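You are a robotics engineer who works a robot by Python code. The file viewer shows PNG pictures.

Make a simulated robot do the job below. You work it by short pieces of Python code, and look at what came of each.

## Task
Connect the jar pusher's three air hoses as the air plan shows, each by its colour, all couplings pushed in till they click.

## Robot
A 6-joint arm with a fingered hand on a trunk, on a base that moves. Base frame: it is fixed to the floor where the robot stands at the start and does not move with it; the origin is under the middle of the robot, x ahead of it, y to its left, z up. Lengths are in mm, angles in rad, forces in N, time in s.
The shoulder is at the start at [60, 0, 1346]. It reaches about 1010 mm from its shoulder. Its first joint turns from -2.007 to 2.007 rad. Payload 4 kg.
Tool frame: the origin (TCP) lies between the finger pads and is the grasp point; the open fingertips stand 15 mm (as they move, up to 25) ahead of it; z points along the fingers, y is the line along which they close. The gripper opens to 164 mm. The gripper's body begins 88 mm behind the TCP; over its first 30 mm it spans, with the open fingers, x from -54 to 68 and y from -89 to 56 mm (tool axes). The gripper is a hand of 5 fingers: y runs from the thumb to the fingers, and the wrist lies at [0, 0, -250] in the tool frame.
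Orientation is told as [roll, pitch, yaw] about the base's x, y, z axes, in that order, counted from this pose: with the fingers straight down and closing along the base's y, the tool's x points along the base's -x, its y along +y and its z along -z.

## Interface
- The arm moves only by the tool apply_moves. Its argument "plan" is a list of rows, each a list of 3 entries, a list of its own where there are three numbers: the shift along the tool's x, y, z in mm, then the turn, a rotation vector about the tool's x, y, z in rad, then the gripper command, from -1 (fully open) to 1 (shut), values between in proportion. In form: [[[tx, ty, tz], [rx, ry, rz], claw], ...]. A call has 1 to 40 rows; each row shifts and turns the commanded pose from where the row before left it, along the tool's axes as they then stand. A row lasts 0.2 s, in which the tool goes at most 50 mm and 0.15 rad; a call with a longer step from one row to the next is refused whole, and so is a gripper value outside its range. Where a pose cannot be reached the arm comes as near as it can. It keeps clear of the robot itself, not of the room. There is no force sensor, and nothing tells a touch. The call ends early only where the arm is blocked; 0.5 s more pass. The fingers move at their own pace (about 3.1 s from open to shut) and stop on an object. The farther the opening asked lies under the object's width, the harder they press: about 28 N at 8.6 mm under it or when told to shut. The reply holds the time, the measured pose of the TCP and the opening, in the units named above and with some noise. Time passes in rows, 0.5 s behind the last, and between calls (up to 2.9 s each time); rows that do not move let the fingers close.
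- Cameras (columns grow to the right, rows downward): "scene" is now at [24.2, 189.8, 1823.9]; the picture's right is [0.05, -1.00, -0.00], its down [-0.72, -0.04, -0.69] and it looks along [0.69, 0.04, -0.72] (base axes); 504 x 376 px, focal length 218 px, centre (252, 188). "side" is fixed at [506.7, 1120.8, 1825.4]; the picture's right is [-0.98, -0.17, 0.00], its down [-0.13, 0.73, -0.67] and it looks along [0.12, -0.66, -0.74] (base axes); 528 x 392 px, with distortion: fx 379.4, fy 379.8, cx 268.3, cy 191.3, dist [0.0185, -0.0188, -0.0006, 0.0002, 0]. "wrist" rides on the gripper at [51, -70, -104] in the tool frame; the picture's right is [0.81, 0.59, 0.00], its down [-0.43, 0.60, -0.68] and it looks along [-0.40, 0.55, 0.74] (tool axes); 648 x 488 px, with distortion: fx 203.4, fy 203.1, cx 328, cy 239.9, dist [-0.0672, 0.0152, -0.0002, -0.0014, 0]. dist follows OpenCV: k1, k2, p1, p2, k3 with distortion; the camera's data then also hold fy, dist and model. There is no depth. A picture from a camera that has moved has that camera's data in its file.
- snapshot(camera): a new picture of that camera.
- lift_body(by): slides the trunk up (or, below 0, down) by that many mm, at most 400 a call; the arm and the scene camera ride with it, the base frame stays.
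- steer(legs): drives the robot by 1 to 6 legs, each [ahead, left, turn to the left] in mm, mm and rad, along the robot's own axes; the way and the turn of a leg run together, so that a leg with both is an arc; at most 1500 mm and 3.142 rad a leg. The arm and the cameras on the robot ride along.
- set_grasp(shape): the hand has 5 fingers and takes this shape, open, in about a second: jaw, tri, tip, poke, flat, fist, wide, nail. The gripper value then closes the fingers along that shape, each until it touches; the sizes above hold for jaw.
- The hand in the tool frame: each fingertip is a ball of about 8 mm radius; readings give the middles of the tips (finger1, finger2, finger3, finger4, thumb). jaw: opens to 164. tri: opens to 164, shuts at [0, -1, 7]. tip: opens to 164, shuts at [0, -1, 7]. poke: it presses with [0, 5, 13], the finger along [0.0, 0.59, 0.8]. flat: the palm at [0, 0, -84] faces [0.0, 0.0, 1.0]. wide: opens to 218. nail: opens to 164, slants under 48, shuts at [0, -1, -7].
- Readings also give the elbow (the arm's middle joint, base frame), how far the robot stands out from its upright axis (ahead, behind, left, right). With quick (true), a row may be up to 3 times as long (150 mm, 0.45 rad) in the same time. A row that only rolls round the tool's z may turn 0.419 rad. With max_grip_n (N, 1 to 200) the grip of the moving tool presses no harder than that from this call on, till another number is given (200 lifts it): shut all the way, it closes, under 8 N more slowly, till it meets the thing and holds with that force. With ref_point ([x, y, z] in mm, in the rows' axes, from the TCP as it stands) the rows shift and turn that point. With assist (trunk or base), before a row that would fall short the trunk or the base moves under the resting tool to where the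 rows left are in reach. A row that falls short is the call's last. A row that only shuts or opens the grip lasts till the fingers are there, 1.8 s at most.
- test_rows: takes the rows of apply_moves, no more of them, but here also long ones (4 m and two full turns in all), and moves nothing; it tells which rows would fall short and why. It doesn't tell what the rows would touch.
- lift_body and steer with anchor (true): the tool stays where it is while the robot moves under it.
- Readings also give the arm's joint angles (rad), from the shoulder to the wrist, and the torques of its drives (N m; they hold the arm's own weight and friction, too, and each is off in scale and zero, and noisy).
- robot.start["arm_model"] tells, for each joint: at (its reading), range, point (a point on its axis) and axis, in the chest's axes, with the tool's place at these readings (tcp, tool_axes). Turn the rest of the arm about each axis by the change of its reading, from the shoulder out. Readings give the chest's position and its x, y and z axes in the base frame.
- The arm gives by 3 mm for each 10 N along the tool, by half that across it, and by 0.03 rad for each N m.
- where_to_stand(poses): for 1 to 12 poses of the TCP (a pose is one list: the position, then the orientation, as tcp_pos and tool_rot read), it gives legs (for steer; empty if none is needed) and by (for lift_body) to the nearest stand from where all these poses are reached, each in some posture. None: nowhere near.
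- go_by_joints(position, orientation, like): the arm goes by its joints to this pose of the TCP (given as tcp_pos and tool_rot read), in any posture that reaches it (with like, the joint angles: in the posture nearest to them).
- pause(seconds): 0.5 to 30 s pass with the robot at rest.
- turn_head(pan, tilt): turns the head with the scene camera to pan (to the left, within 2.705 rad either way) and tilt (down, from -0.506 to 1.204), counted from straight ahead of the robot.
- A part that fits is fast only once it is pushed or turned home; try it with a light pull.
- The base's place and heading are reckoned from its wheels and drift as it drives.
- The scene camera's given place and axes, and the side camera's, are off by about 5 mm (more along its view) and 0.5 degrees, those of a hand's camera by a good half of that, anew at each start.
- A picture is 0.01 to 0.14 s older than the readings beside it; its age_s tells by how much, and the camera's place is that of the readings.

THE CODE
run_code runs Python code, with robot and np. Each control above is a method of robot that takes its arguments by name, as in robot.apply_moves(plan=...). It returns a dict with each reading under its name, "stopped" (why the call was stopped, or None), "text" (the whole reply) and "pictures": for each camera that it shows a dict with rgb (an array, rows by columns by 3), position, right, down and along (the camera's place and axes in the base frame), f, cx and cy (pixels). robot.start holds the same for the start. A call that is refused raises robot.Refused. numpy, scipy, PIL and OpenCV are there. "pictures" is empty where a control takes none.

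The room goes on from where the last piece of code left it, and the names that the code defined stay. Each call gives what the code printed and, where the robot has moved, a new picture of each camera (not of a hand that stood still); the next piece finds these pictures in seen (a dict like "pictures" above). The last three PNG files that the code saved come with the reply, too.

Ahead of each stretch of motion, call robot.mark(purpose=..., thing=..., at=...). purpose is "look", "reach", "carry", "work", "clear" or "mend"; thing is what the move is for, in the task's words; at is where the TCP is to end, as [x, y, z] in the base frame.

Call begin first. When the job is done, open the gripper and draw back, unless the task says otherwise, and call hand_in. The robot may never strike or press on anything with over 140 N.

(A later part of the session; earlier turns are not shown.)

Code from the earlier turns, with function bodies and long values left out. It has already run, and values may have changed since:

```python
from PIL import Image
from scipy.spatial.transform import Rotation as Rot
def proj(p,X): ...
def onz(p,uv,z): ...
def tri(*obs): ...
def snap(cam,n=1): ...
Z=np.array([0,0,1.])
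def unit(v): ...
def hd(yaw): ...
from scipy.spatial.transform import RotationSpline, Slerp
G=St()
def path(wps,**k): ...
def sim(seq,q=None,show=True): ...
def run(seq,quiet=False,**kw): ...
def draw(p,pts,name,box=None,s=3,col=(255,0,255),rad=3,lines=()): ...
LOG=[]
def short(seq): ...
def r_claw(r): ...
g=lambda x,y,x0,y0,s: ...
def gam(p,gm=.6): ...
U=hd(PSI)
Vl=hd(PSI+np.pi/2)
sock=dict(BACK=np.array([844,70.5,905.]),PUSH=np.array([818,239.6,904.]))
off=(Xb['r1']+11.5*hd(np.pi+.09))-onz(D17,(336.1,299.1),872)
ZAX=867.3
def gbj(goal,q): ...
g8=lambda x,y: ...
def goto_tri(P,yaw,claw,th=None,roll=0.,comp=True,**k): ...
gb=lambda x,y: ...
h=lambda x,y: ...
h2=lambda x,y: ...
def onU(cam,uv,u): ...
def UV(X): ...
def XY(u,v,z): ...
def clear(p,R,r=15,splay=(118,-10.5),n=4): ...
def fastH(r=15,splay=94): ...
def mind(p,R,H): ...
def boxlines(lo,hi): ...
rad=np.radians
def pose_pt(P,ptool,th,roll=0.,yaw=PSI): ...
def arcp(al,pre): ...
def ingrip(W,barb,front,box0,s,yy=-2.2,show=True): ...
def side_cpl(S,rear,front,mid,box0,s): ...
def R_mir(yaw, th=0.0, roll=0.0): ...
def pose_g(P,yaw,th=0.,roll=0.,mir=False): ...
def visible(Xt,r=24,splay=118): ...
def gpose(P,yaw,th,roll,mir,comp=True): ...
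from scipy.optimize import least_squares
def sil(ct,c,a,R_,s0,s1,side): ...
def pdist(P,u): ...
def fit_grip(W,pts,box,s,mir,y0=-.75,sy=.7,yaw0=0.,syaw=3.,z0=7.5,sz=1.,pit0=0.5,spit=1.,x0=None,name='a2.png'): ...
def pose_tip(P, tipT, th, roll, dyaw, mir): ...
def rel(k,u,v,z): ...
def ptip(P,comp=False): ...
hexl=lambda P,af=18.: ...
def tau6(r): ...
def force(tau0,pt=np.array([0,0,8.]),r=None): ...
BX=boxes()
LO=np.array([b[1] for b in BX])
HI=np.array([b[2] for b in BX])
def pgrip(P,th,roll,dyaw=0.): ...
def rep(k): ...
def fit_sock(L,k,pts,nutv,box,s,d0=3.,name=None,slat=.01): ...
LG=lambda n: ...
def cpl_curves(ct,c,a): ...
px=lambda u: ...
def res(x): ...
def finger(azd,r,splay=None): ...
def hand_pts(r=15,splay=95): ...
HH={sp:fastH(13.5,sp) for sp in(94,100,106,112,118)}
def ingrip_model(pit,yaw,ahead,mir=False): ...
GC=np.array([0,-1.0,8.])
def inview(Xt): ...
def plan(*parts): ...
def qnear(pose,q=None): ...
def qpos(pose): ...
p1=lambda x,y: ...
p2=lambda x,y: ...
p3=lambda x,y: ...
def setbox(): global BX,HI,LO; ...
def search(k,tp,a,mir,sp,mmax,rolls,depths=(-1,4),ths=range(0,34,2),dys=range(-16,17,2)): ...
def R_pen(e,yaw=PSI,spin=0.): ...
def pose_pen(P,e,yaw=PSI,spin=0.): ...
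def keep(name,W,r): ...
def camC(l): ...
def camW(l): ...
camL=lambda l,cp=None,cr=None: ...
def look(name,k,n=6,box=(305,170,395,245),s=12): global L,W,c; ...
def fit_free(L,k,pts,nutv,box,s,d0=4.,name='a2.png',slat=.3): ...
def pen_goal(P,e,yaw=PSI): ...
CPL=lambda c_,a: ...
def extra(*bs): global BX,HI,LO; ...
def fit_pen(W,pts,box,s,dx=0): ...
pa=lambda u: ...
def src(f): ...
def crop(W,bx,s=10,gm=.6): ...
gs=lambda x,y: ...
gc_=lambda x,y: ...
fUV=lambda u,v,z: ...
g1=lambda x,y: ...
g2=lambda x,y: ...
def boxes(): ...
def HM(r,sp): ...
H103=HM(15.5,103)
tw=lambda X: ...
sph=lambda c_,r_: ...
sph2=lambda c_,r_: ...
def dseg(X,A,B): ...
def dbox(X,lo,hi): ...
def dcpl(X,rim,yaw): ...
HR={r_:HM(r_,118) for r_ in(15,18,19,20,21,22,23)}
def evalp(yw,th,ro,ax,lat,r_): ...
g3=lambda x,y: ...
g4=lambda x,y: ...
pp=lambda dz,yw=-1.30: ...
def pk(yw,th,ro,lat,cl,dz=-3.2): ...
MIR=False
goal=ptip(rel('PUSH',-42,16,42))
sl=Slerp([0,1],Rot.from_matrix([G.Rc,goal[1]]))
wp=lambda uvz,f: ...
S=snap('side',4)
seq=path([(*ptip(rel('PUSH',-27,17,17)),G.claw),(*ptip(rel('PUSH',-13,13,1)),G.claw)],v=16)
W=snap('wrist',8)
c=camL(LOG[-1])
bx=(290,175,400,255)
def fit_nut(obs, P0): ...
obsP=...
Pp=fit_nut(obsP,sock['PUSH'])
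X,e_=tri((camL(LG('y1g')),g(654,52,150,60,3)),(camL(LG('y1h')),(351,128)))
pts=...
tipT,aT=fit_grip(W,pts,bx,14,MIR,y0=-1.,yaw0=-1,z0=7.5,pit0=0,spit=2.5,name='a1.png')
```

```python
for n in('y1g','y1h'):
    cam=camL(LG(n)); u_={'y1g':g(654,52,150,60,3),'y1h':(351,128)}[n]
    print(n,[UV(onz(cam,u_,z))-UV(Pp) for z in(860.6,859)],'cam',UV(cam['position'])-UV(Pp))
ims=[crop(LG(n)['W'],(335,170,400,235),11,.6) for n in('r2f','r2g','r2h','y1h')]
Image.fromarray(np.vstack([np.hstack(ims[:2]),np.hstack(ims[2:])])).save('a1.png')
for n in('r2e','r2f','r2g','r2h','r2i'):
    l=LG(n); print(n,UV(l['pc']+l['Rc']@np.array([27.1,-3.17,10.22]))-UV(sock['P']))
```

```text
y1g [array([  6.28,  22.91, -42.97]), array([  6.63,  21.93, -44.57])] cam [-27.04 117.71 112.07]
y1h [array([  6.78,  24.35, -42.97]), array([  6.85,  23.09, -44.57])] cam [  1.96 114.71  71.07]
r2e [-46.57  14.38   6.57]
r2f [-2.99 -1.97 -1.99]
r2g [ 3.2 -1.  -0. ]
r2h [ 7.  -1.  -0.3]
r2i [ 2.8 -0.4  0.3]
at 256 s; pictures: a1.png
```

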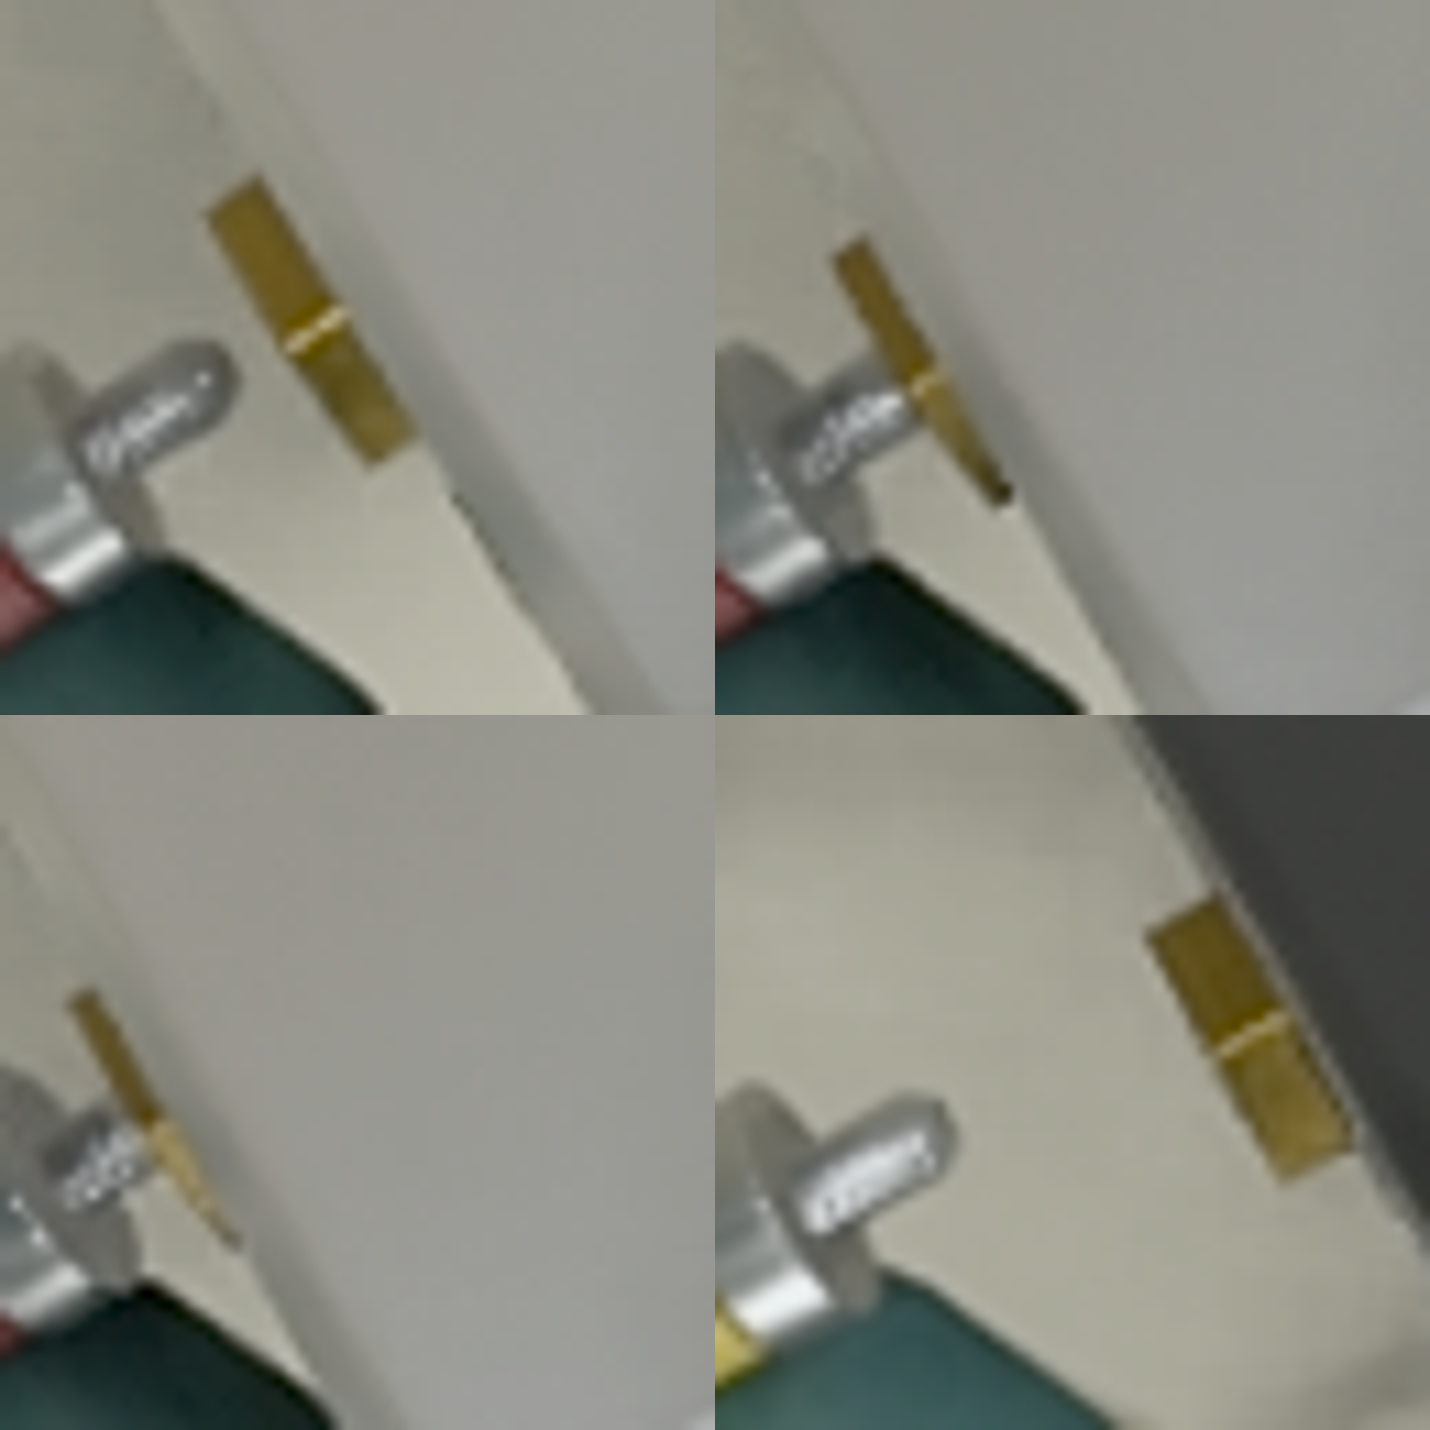

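```python
Pv=fit_nut([('r2f',(335,170),11,{(2,0):(204,212),(1,0):(283,352),(0,0):(372,472)})],sock['P'])
Ph=fit_nut([('y1h',(335,170),11,{(2,0):(1143-715,934-715),(1,0):(1213-715,1057-715),(0,0):(1286-715,1189-715)})],Pp)
Ph=fit_nut([('y1h',(290,175),14,{(2,0):(1176,208),(1,0):(1270,360),(0,0):(1358,528)})],Pp)
Pg=fit_nut(obsP[:1],Pp)
for n in('r2f','r2g','r2h'):
    l=LG(n); print(n,UV(l['pc']+l['Rc']@np.array([27.1,-3.17,10.22]))-UV(Pv))
pts2={'s':[]}
Image.fromarray(np.hstack([crop(LG('r2f')['W'],(300,190,365,250),12,.6),crop(W,(300,190,365,250),12,.6)])).save('a1.png')
```

```text
shift [0.94 1.28 0.65] rms 0.15 sd [0.18 1.6  0.79]
shift [0.23 2.33 1.57] rms 0.08 sd [0.1  1.73 1.08]
shift [0.39 1.15 0.74] rms 0.2 sd [0.1  1.77 1.1 ]
shift [ 0.51 -2.07 -2.1 ] rms 0.23 sd [0.32 1.22 1.16]
r2f [-3.93 -3.25 -2.64]
r2g [ 2.27 -2.28 -0.65]
r2h [ 6.07 -2.28 -0.95]
at 256 s; pictures: a1.png
```

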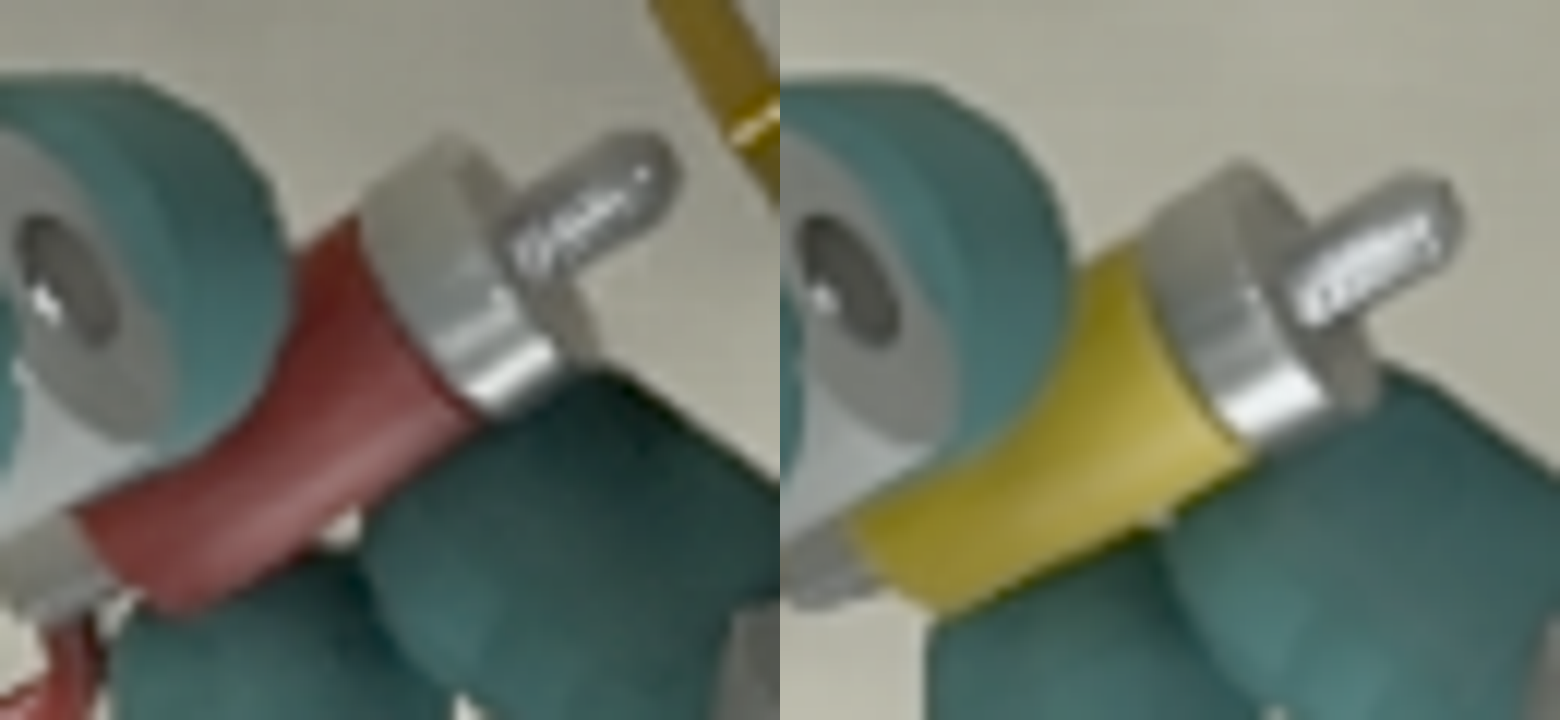

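```python
sock['PUSH']=Pp.copy(); setbox(); tau0=tau6(G.r)
pt=lambda k,u,v,z:(*ptip(rel(k,u,v,z)),G.claw)
seq=[pt('PUSH',-8,11,1.5),pt('PUSH',-3.5,7.5,1),pt('PUSH',-2,3,.3),pt('PUSH',-1.8,0,0)]
print([(round(float(mind(p_,R_,HH[94])[0])),mind(p_,R_,HH[94])[1]) for p_,R_,c_ in seq])
run(seq)
look('y1i','PUSH',8,(300,175,400,255),14)
```

```text
[(6, 'f1/PUSHcap'), (2, 'f1/PUSHcap'), (-2, 'f1/PUSHcap'), (-4, 'f1/PUSHcap')]
t 257.7 p [787.3 232.  910.8] err [-0.3 -1.   1.8] rot err mrad [-3.6  0.7 -1.9] open 13.9
 tips [[98.0, -31.6, 0.3], [8.0, 12.3, 5.9], [-7.2, 11.9, 6.6], [-99.2, -31.9, 0.3], [0.4, -14.0, 5.6]]
 q [-0.365, 0.55, 0.0, 2.068, -0.723, 0.674, 2.334] tau [0.84, -20.18, 0.77, -4.89, -0.26, 0.25, -0.13]
tip cmd [-1.8 -0.   0. ] meas [-2.28 -0.98  1.71] axis err deg [6.1  5.67] F [-0.39 -0.2   0.68]
at 258 s; pictures: scene, wrist, side, a1.png
```

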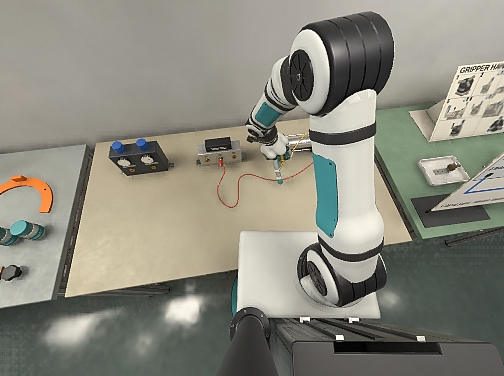

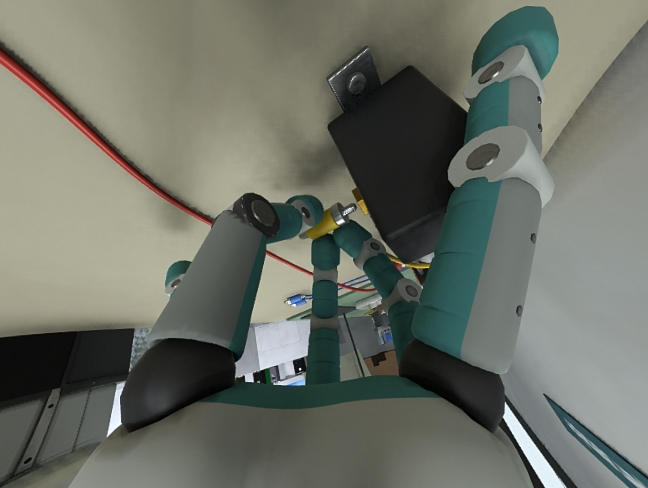

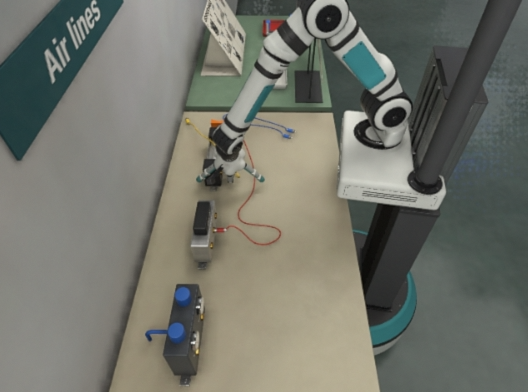

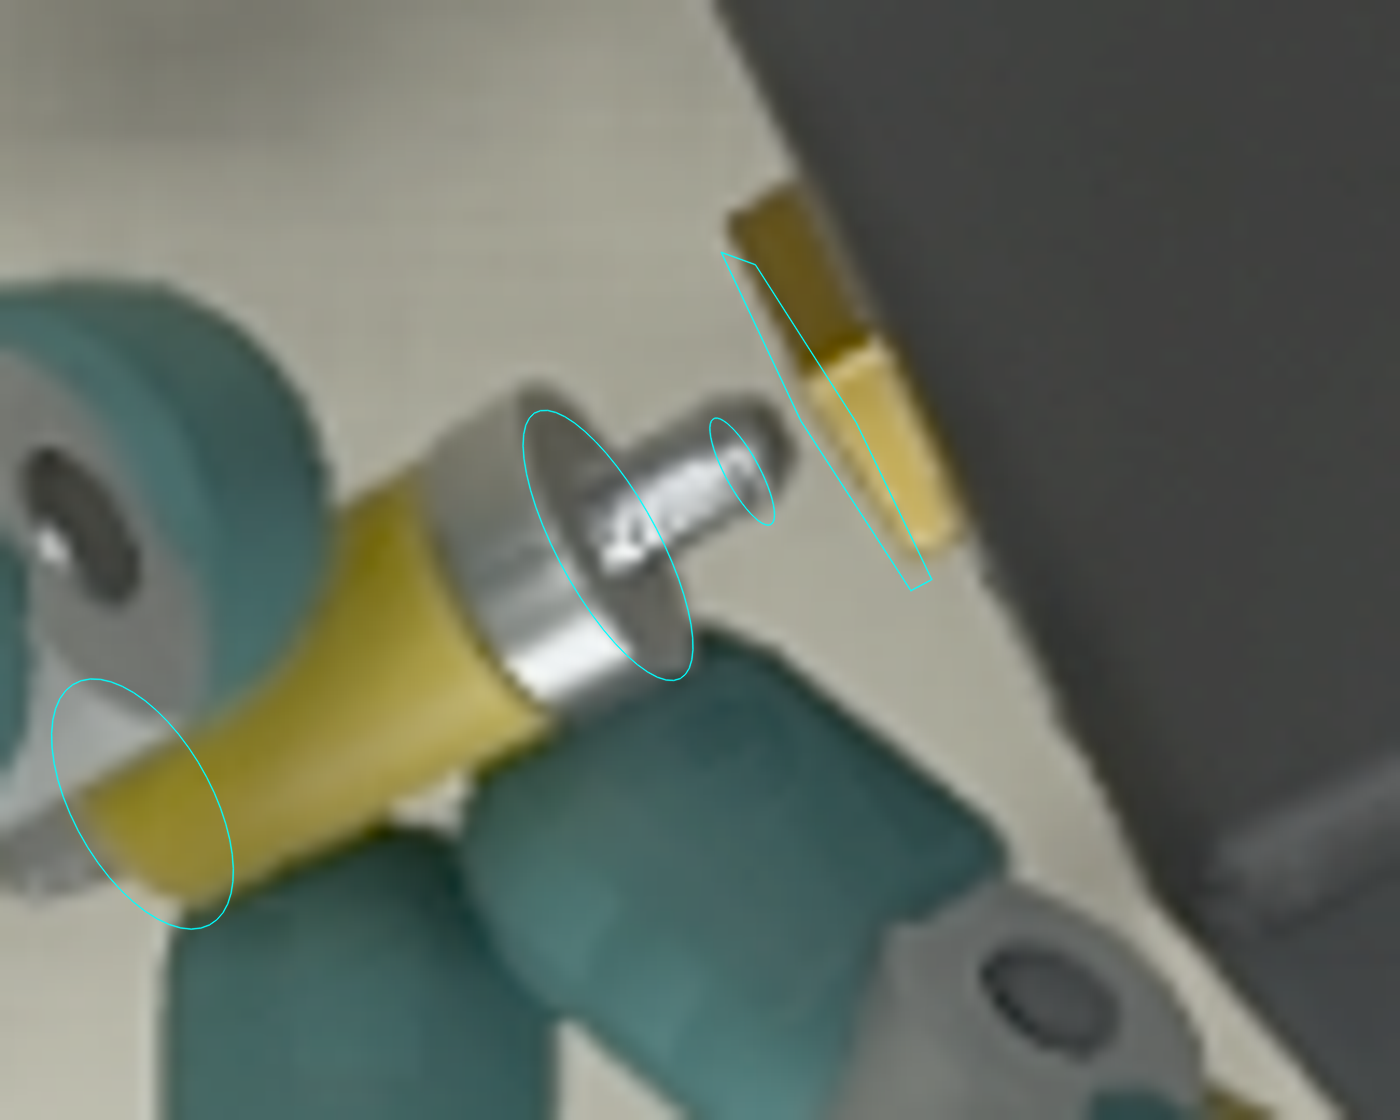

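```python
o3=('y1i',(300,175),14,{(2,0):(726,220),(1,0):(806,378),(0,0):(925,557)})
Pi=fit_nut([o3],Pp); P3=fit_nut(obsP+[o3],Pp)
bx=(300,175,400,255)
pts={'s':[(345,510),(420,462),(480,412),(210,905),(380,825),(550,732),(620,695)],'rim':[(82,800),(125,865),(185,905)],'front':[(415,475),(435,560),(485,650),(550,722)],'collar':[(535,382),(600,430),(695,620),(680,672),(522,440),(555,550),(630,655)],'n':[(630,445),(710,400),(650,572),(765,512)]}
tipT,aT=fit_grip(W,pts,bx,14,MIR,y0=-1.,yaw0=-1,z0=7.5,pit0=0,spit=2.5,name=None)
cam=camL(LG('y1i')); ray_=unit(Pi-cam['position']); Pt=Pi+ray_*((P3-Pi)@ray_)*.7
print('target',UV(Pt)-UV(Pp),'tip now',UV(G.pc+G.Rc@tipT)-UV(Pt))
```

```text
shift [ 1.09  1.22 -0.47] rms 0.29 sd [0.21 1.48 1.02]
shift [ 0.32 -1.37 -1.34] rms 0.72 sd [0.05 0.23 0.18]
rim [-9.35 -1.85  9.68] pitch -4.9 yaw -2.2 tip [27.19 -3.27  6.58] rms px 0.41
target [ 0.9  -0.33 -1.53] tip now [-2.46  0.81  1.03]
at 258 s; pictures: none, as the robot has not moved
```

```python
sock['PUSH']=Pt.copy(); setbox()
def byfinger(p_,R_,H):
    X=UV(p_+H[0]@R_.T)[:,None]; q=np.maximum(LO-X,X-HI); d=(np.linalg.norm(np.maximum(q,0),axis=2)+np.minimum(q.max(2),0)-H[1][:,None]).min(1)
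    nm=np.array(H[2]); return {k:round(float(d[nm==k].min()),1) for k in('f1','f2','f3','f4','th','cam')}
for th,ro,dy in((4,-24,2),(4,-24,0),(4,-15,0),(4,-10,-2),(5.5,-24,0),(5.5,-15,0),(5.5,-35,0),(4,-5,-2)):
    R_=pose_tip(sock['PUSH'],tipT,rad(th),0,rad(dy),False)[1]; mis=np.degrees(np.arccos((R_@aT)@U))
    print(th,ro,dy,'mis %.1f'%mis,[{k:v for k,v in byfinger(*pose_tip(sock['PUSH']+d*U,tipT,rad(th),rad(ro),rad(dy),False),H103).items() if v<5} for d in(0,4)])
```

```text
4 -24 2 mis 9.8 [{'f1': 4.8, 'f2': 2.5}, {'f2': -1.2}]
4 -24 0 mis 9.1 [{'f1': 3.6, 'f2': 3.6}, {'f2': -0.1}]
4 -15 0 mis 9.1 [{'f1': -0.0, 'f2': 2.6}, {'f1': 0.4, 'f2': -1.0}]
4 -10 -2 mis 8.9 [{'f1': -4.9, 'f2': 3.9}, {'f1': -4.7, 'f2': 0.2}]
5.5 -24 0 mis 10.6 [{'f1': 3.8, 'f2': 4.3}, {'f2': 0.5}]
5.5 -15 0 mis 10.6 [{'f1': 0.3, 'f2': 3.4}, {'f1': 0.6, 'f2': -0.3}]
5.5 -35 0 mis 10.6 [{}, {'f2': 1.2}]
4 -5 -2 mis 8.9 [{'f1': -7.9, 'f2': 3.3}, {'f1': -6.3, 'f2': -0.6}]
at 258 s; pictures: none, as the robot has not moved
```

```python
ORI=(rad(4),rad(-25),rad(.5))
robot.mark(purpose='work',thing='yellow coupling into pusher port PUSH',at=[float(x) for x in ptip(rel('PUSH',8,0,0))[0]])
run([pt('PUSH',-1.2,0,0),pt('PUSH',1.2,0,0),pt('PUSH',3.5,0,0)],quiet=True); print(G.tips.tolist())
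look('y1j','PUSH',8,(300,175,400,255),14)
```

```text
[[109.8, -34.8, -7.4], [6.6, 12.6, 5.2], [-8.4, 11.2, 6.3], [-107.4, -34.6, -6.7], [-1.1, -12.7, 5.0]]
tip cmd [3.5 0.  0. ] meas [ 3.66 -0.88  2.34] axis err deg [6.18 6.83] F [2.42 1.03 0.4 ]
at 260 s; pictures: scene, wrist, side, a1.png
```

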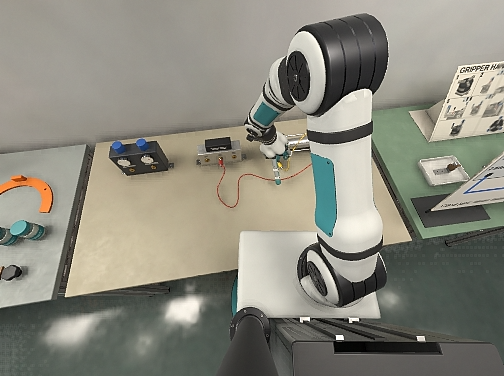

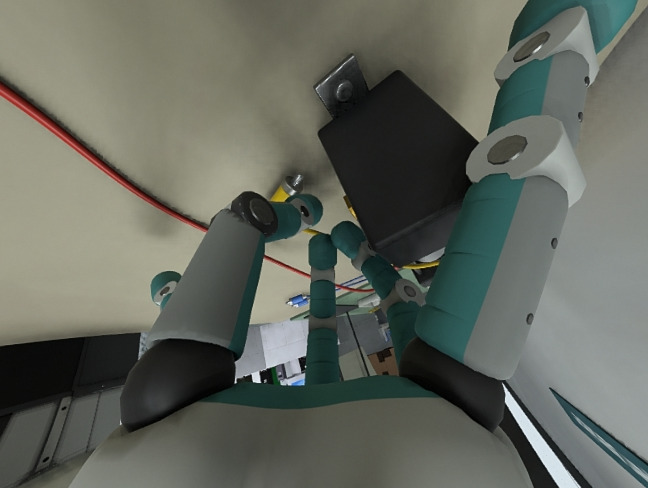

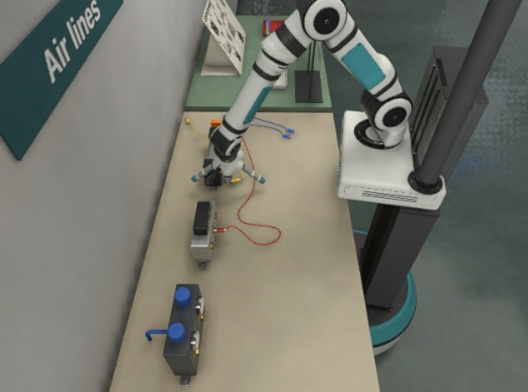

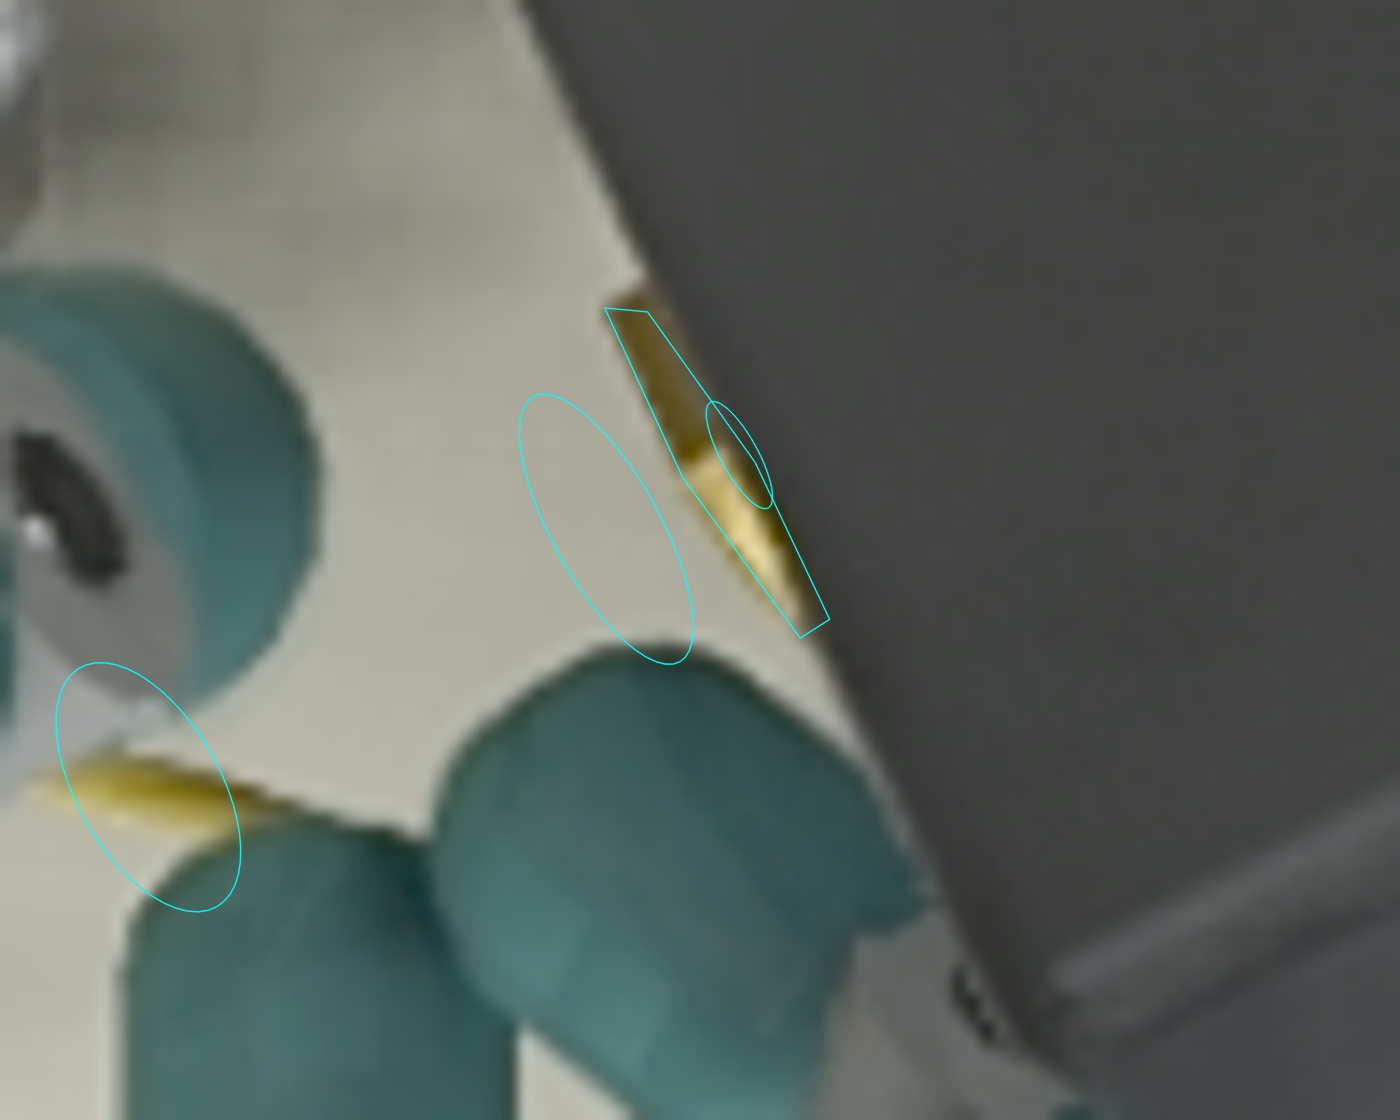

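```python
print(G.r['opening'])
Image.fromarray(crop(W,(240,155,340,255),12,.7)).save('a1.png')
S=snap('side',6); C=snap('scene',6)
Image.fromarray(np.hstack([crop(S,(175,110,275,200),8,.8),crop(C,(250,110,350,200),8,.8)])).save('a2.png')
```

```text
13.2
at 260 s; pictures: a1.png, a2.png
```

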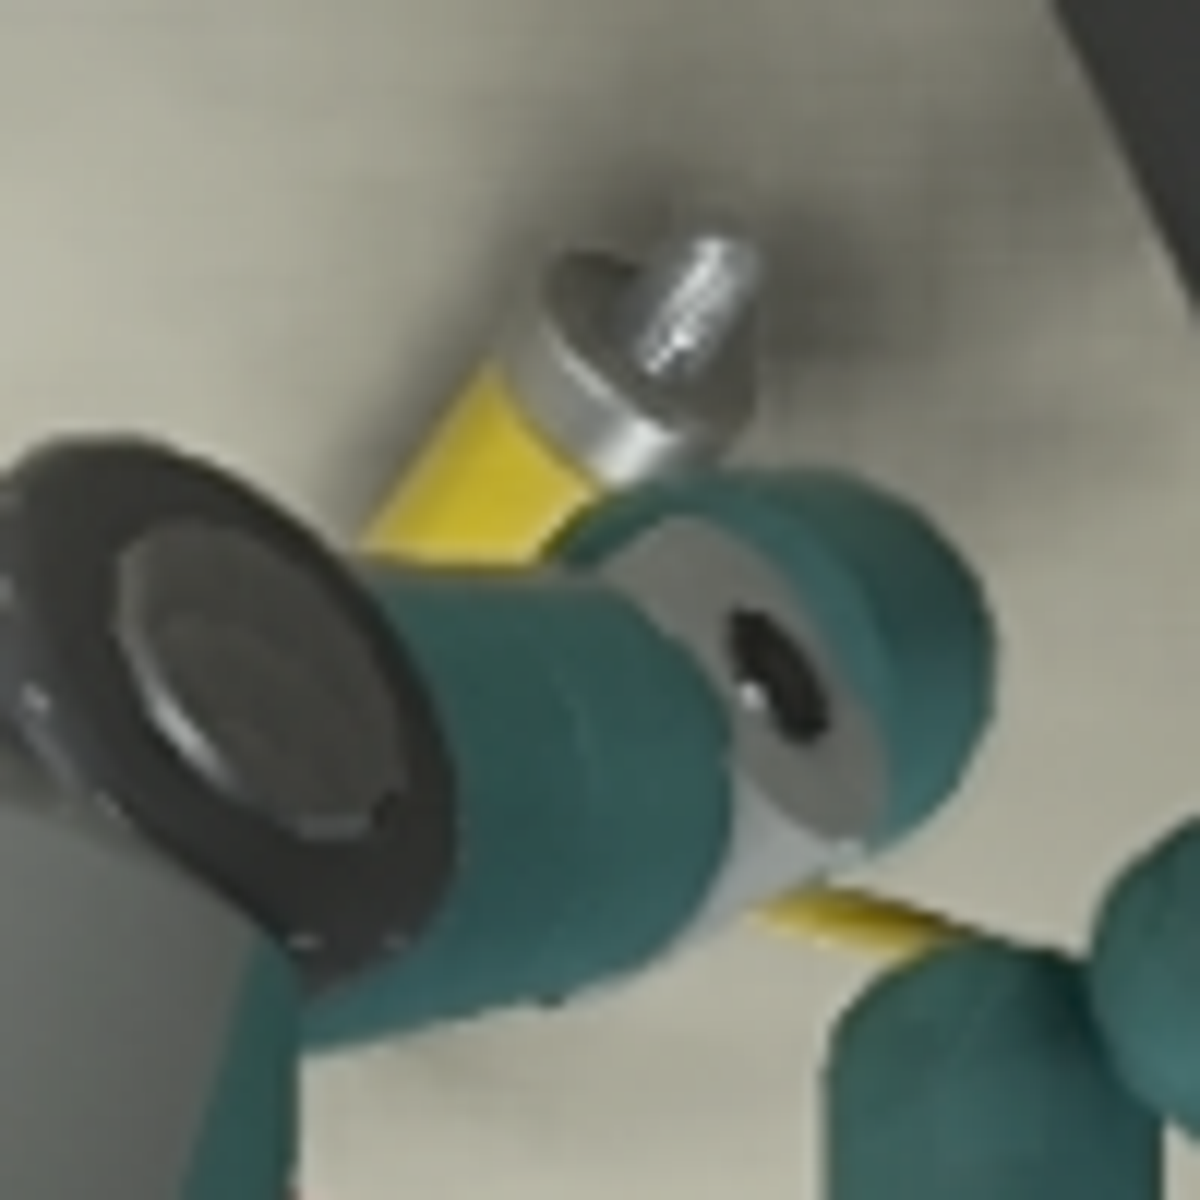

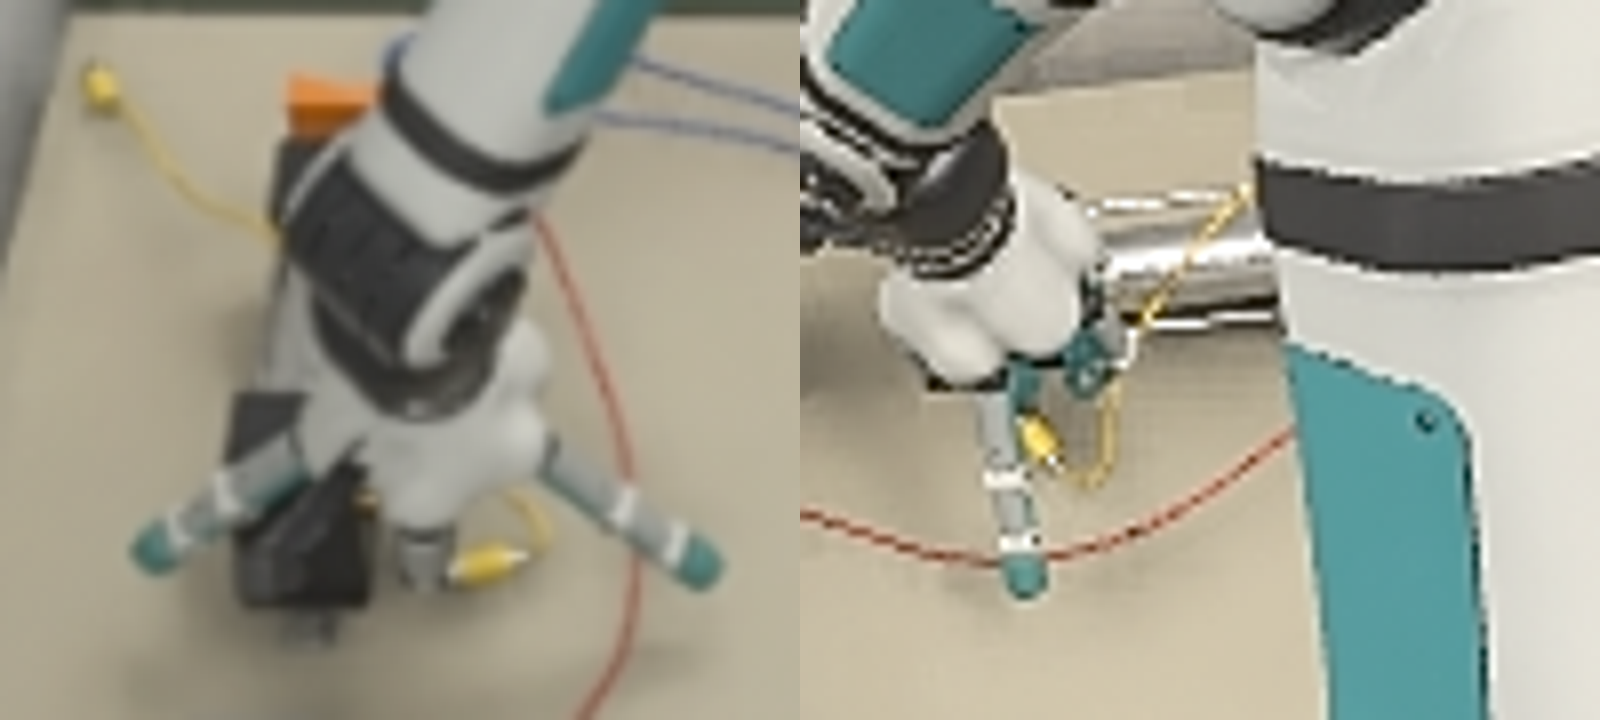

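```python
def fit_ly(L,pts,box,s,rim0,yaw0,name='a1.png',sz=1.,z0=None):
    cam=camL(L); px=lambda u:np.array(g(*u,box[0],box[1],s)); z0=ZAX if z0 is None else z0
    def res(x):
        C_=cpl_curves(cam,x[:3],hd(x[3])); o=[]
        for k,L_ in pts.items():
            Ps=[proj(cam,C_[k+t]) for t in('+1','-1')] if k in('s','n','b') else [proj(cam,C_[k])]
            o+=[min(pdist(P,px(u)) for P in Ps)/.5 for u in L_]
        return np.r_[o,(x[2]-z0)/sz]
    f=least_squares(res,np.r_[rim0,yaw0],x_scale=[1,1,1,.05]); x=f.x
    print('rim',x[:3],'uv',UV(x[:3]),'yaw %.3f'%x[3],'cost %.1f'%f.cost)
    if name: draw(gam(cam,.7),[],name,box,s,lines=list(cpl_curves(cam,x[:3],hd(x[3])).values()),col=(0,255,255))
    return x[:3],x[3]
L=LG('y1j'); cam=camL(L); bx=(240,155,340,255)
A_=onz(cam,g(648,350,240,155,12),ZAX); B_=onz(cam,g(450,620,240,155,12),ZAX); y0=np.arctan2(*(A_-B_)[[1,0]]); print(y0)
rn,yn=fit_ly(L,{'s':[(365,545),(430,450),(490,365)],'front':[(497,385),(540,440),(600,487)],'collar':[(548,275),(590,252),(545,320),(610,400),(690,435),(752,400)],'n':[(640,290),(680,240),(725,340),(755,275)]},bx,12,A_-27.2*hd(y0),y0)
print('rel PUSH',UV(rn+10.3*hd(yn))-UV(sock['PUSH']))
for th in(0,4,6):
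    for dy in(0,.1,.2):
        po=pose_g(rn+10.3*hd(yn)-Z,yn+dy,rad(th),0,False); print(th,dy,[x for x in clear(*po,23,n=8).split()],'|',[x for x in clear(*po,14,94,n=8).split() if 'table' not in x][:2])
S2=dict(S); S2['position']=np.array(S['position'])+off
print('far',UV(onz(S2,g(100,87,175,110,8),ZAX)))
```

```text
0.49001358572148185
rim [765.21 232.91 867.72] uv [792.43 108.81 867.72] yaw 0.486 cost 5.1
rel PUSH [-42.3    5.65 -34.31]
0 0 ['f2/PUSHcap:-7', 'f2/tube:-6', 'f2/rod:-6', 'f2/table:-0', 'f3/table:-0', 'th/table:-0', 'f1/PUSHcap:8', 'f1/table:16'] | ['f2/PUSHcap:-3', 'f2/rod:-2']
0 0.1 ['f2/PUSHcap:-12', 'f2/tube:-8', 'f2/rod:-8', 'f2/table:-0', 'f3/table:-0', 'th/table:-0', 'f1/PUSHcap:12', 'f1/table:16'] | ['f2/PUSHcap:-6', 'f2/rod:-5']
0 0.2 ['f2/PUSHcap:-14', 'f2/rod:-11', 'f2/tube:-9', 'f2/table:-0', 'f3/table:-0', 'th/table:-0', 'f1/table:16', 'f4/table:16'] | ['f2/PUSHcap:-8', 'f2/rod:-7']
4 0 ['f2/PUSHcap:-4', 'f2/tube:-2', 'f2/rod:-2', 'f3/table:-1', 'th/table:-0', 'f2/table:1', 'f1/PUSHcap:8', 'f4/table:8'] | ['f2/PUSHcap:0', 'f2/rod:2']
4 0.1 ['f2/PUSHcap:-8', 'f2/tube:-5', 'f2/rod:-5', 'f3/table:-1', 'th/table:-0', 'f2/table:1', 'f4/table:8', 'f1/PUSHcap:13'] | ['f2/PUSHcap:-2', 'f2/rod:-1']
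4 0.2 ['f2/PUSHcap:-11', 'f2/rod:-8', 'f2/tube:-7', 'f3/table:-1', 'th/table:-0', 'f2/table:1', 'f4/table:8', 'f1/PUSHcap:17'] | ['f2/PUSHcap:-5', 'f2/rod:-3']
6 0 ['f3/table:-2', 'f2/PUSHcap:-2', 'f2/rod:-0', 'f2/tube:-0', 'th/table:-0', 'f2/table:1', 'f4/table:4', 'f1/PUSHcap:9'] | ['f2/PUSHcap:2', 'f2/rod:4']
6 0.1 ['f2/PUSHcap:-7', 'f2/rod:-4', 'f2/tube:-3', 'f3/table:-2', 'th/table:-0', 'f2/table:1', 'f4/table:4', 'f1/PUSHcap:13'] | ['f2/PUSHcap:-1', 'f2/rod:1']
6 0.2 ['f2/PUSHcap:-9', 'f2/rod:-6', 'f2/tube:-5', 'f3/table:-2', 'th/table:-0', 'f2/table:1', 'f4/table:4', 'f1/PUSHcap:18'] | ['f2/PUSHcap:-3', 'f2/rod:-1']
far [1024.07 -227.88  867.3 ]
at 260 s; pictures: a1.png
```

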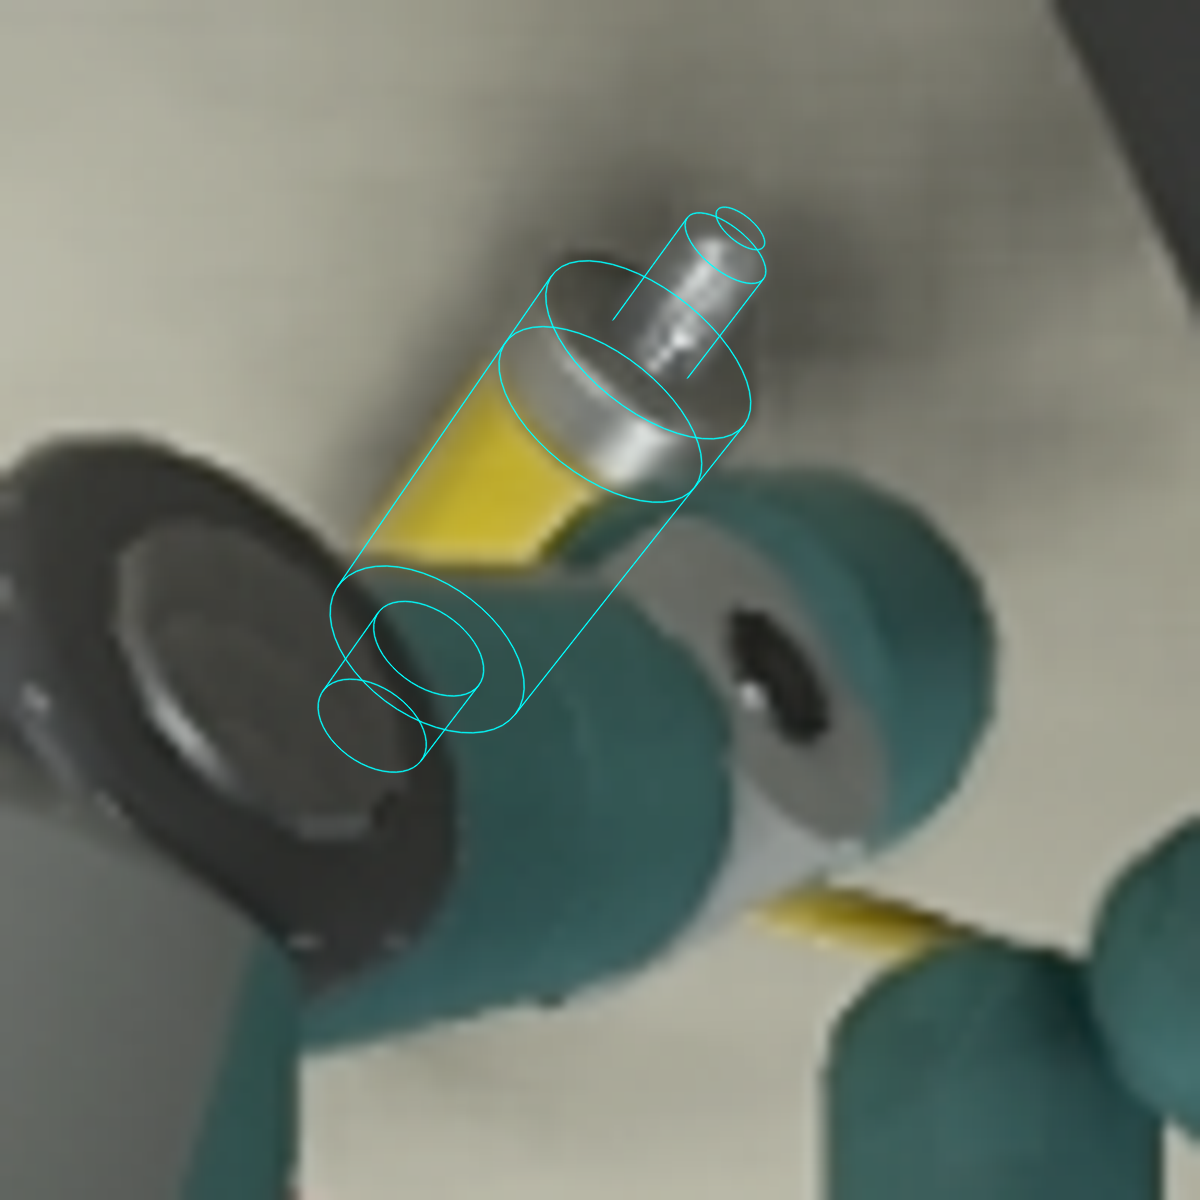

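```python
HR.update({r_:HM(r_,118) for r_ in(22,23,24)})
def evalq(yw,th,ro,ax,lat,r_,mir=False):
    P_=rn+ax*hd(yn)+lat*hd(yn+np.pi/2)-1.0*Z; p_,R_=pose_g(P_,yw,rad(th),rad(ro),mir); H=HR[r_]; X=p_+H[0]@R_.T; Xu=UV(X)
    return np.array([min((dbox(Xu,b[1],b[2])-H[1]).min() for b in BX if b[0]!='table'),(dcpl(X,rn,yn)-H[1]).min()])
for th in(4,5,6):
    best=max(((min(e_[0]-1,e_[1]),yw,lat,r_,e_) for yw in np.arange(.3,.5,.02) for lat in(-1,0,1,2,3,4) for r_ in(20,21,22,23,24) for e_ in[evalq(yw,th,0,10.3,lat,r_)]),key=lambda t:t[0])
    print(th,np.round(best[:4],2),best[4])
c22=r_claw(22)
gcn=rn+10.3*hd(yn); hov=pose_g(gcn+1.5*hd(yn+np.pi/2)+14*Z-3*U,.42,rad(5),0,False)
sl=Slerp([0,1],Rot.from_matrix([G.Rc,hov[1]])); gc0=G.pc+G.Rc@GC
wg=lambda P_,f,cl:(P_-sl(f).as_matrix()@GC,sl(f).as_matrix(),cl)
seq=path([wg(gc0-7*U+7*Vl,.05,G.claw),wg(gc0-18*U+14*Vl-4*Z,.45,r_claw(18)),(*hov,c22)],v=12,w=.1)
for p_,R_,c_ in seq: print(np.round(UV(p_+R_@GC)-UV(sock['PUSH'])),clear(p_,R_,8+41*(1-c_),n=3))
```

```text
4 [ 2.26  0.32  3.   24.  ] [3.38 2.26]
5 [ 2.45  0.34  2.   24.  ] [3.45 3.1 ]
6 [ 2.93  0.36  1.   23.  ] [3.93 3.05]
[-25.  -2.  -2.] f2/PUSHcap:2 f2/rod:3 f2/tube:11
[-29.   2.  -2.] f2/PUSHcap:6 f2/rod:7 f2/tube:15
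[-36.   7.  -2.] f2/PUSHcap:10 f2/rod:11 f2/tube:19
[-40.  10.  -5.] f2/PUSHcap:12 f2/rod:13 f2/tube:21
[-42.  11.  -7.] f2/PUSHcap:10 f2/rod:11 f2/tube:19
[-44.  10. -12.] f2/PUSHcap:7 f2/rod:8 f2/tube:17
[-45.   9. -16.] f2/PUSHcap:4 f2/rod:5 f2/tube:14
[-46.   8. -19.] f2/rod:3 f2/PUSHcap:3 f2/tube:12
[-46.   7. -20.] f2/rod:2 f2/PUSHcap:3 f2/tube:11
at 260 s; pictures: none, as the robot has not moved
```

```python
hov=pose_g(gcn+1.5*hd(yn+np.pi/2)+14*Z-3*U,.38,rad(5),0,False); sl=Slerp([0,1],Rot.from_matrix([G.Rc,hov[1]]))
robot.mark(purpose='mend',thing='yellow coupling that slipped out in front of PUSH',at=[float(x) for x in pose_g(gcn,.42,rad(5),0,False)[0]])
seq=path([wg(gc0-7*U+7*Vl,.05,G.claw),wg(gc0-18*U+14*Vl-4*Z,.45,r_claw(18)),(*hov,r_claw(23))],v=13,w=.11)
run(seq,max_grip_n=200)
W=snap('wrist',6); keep('y1k',W,G.r); c=camL(LOG[-1]); bx=(280,170,380,260)
draw(gam(c,.7),[],'a1.png',bx,12,lines=list(cpl_curves(c,rn,hd(yn)).values()),col=(0,255,255));0
```

```text
t 262.0 p [771.1 237.2 891.4] err [ 0.7 -0.2  1.7] rot err mrad [-5.5  0.3 -0.8] open 29.6
 tips [[113.0, -36.9, -10.9], [12.8, 17.8, 6.7], [-12.8, 18.6, 6.9], [-113.0, -36.9, -11.7], [0.1, -23.5, 7.5]]
 q [-0.147, 0.496, 0.0, 2.164, 0.042, 0.394, 1.299] tau [0.52, -17.95, 0.94, -4.45, 0.11, -0.32, -0.22]
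at 262 s; pictures: scene, wrist, side, a1.png
```

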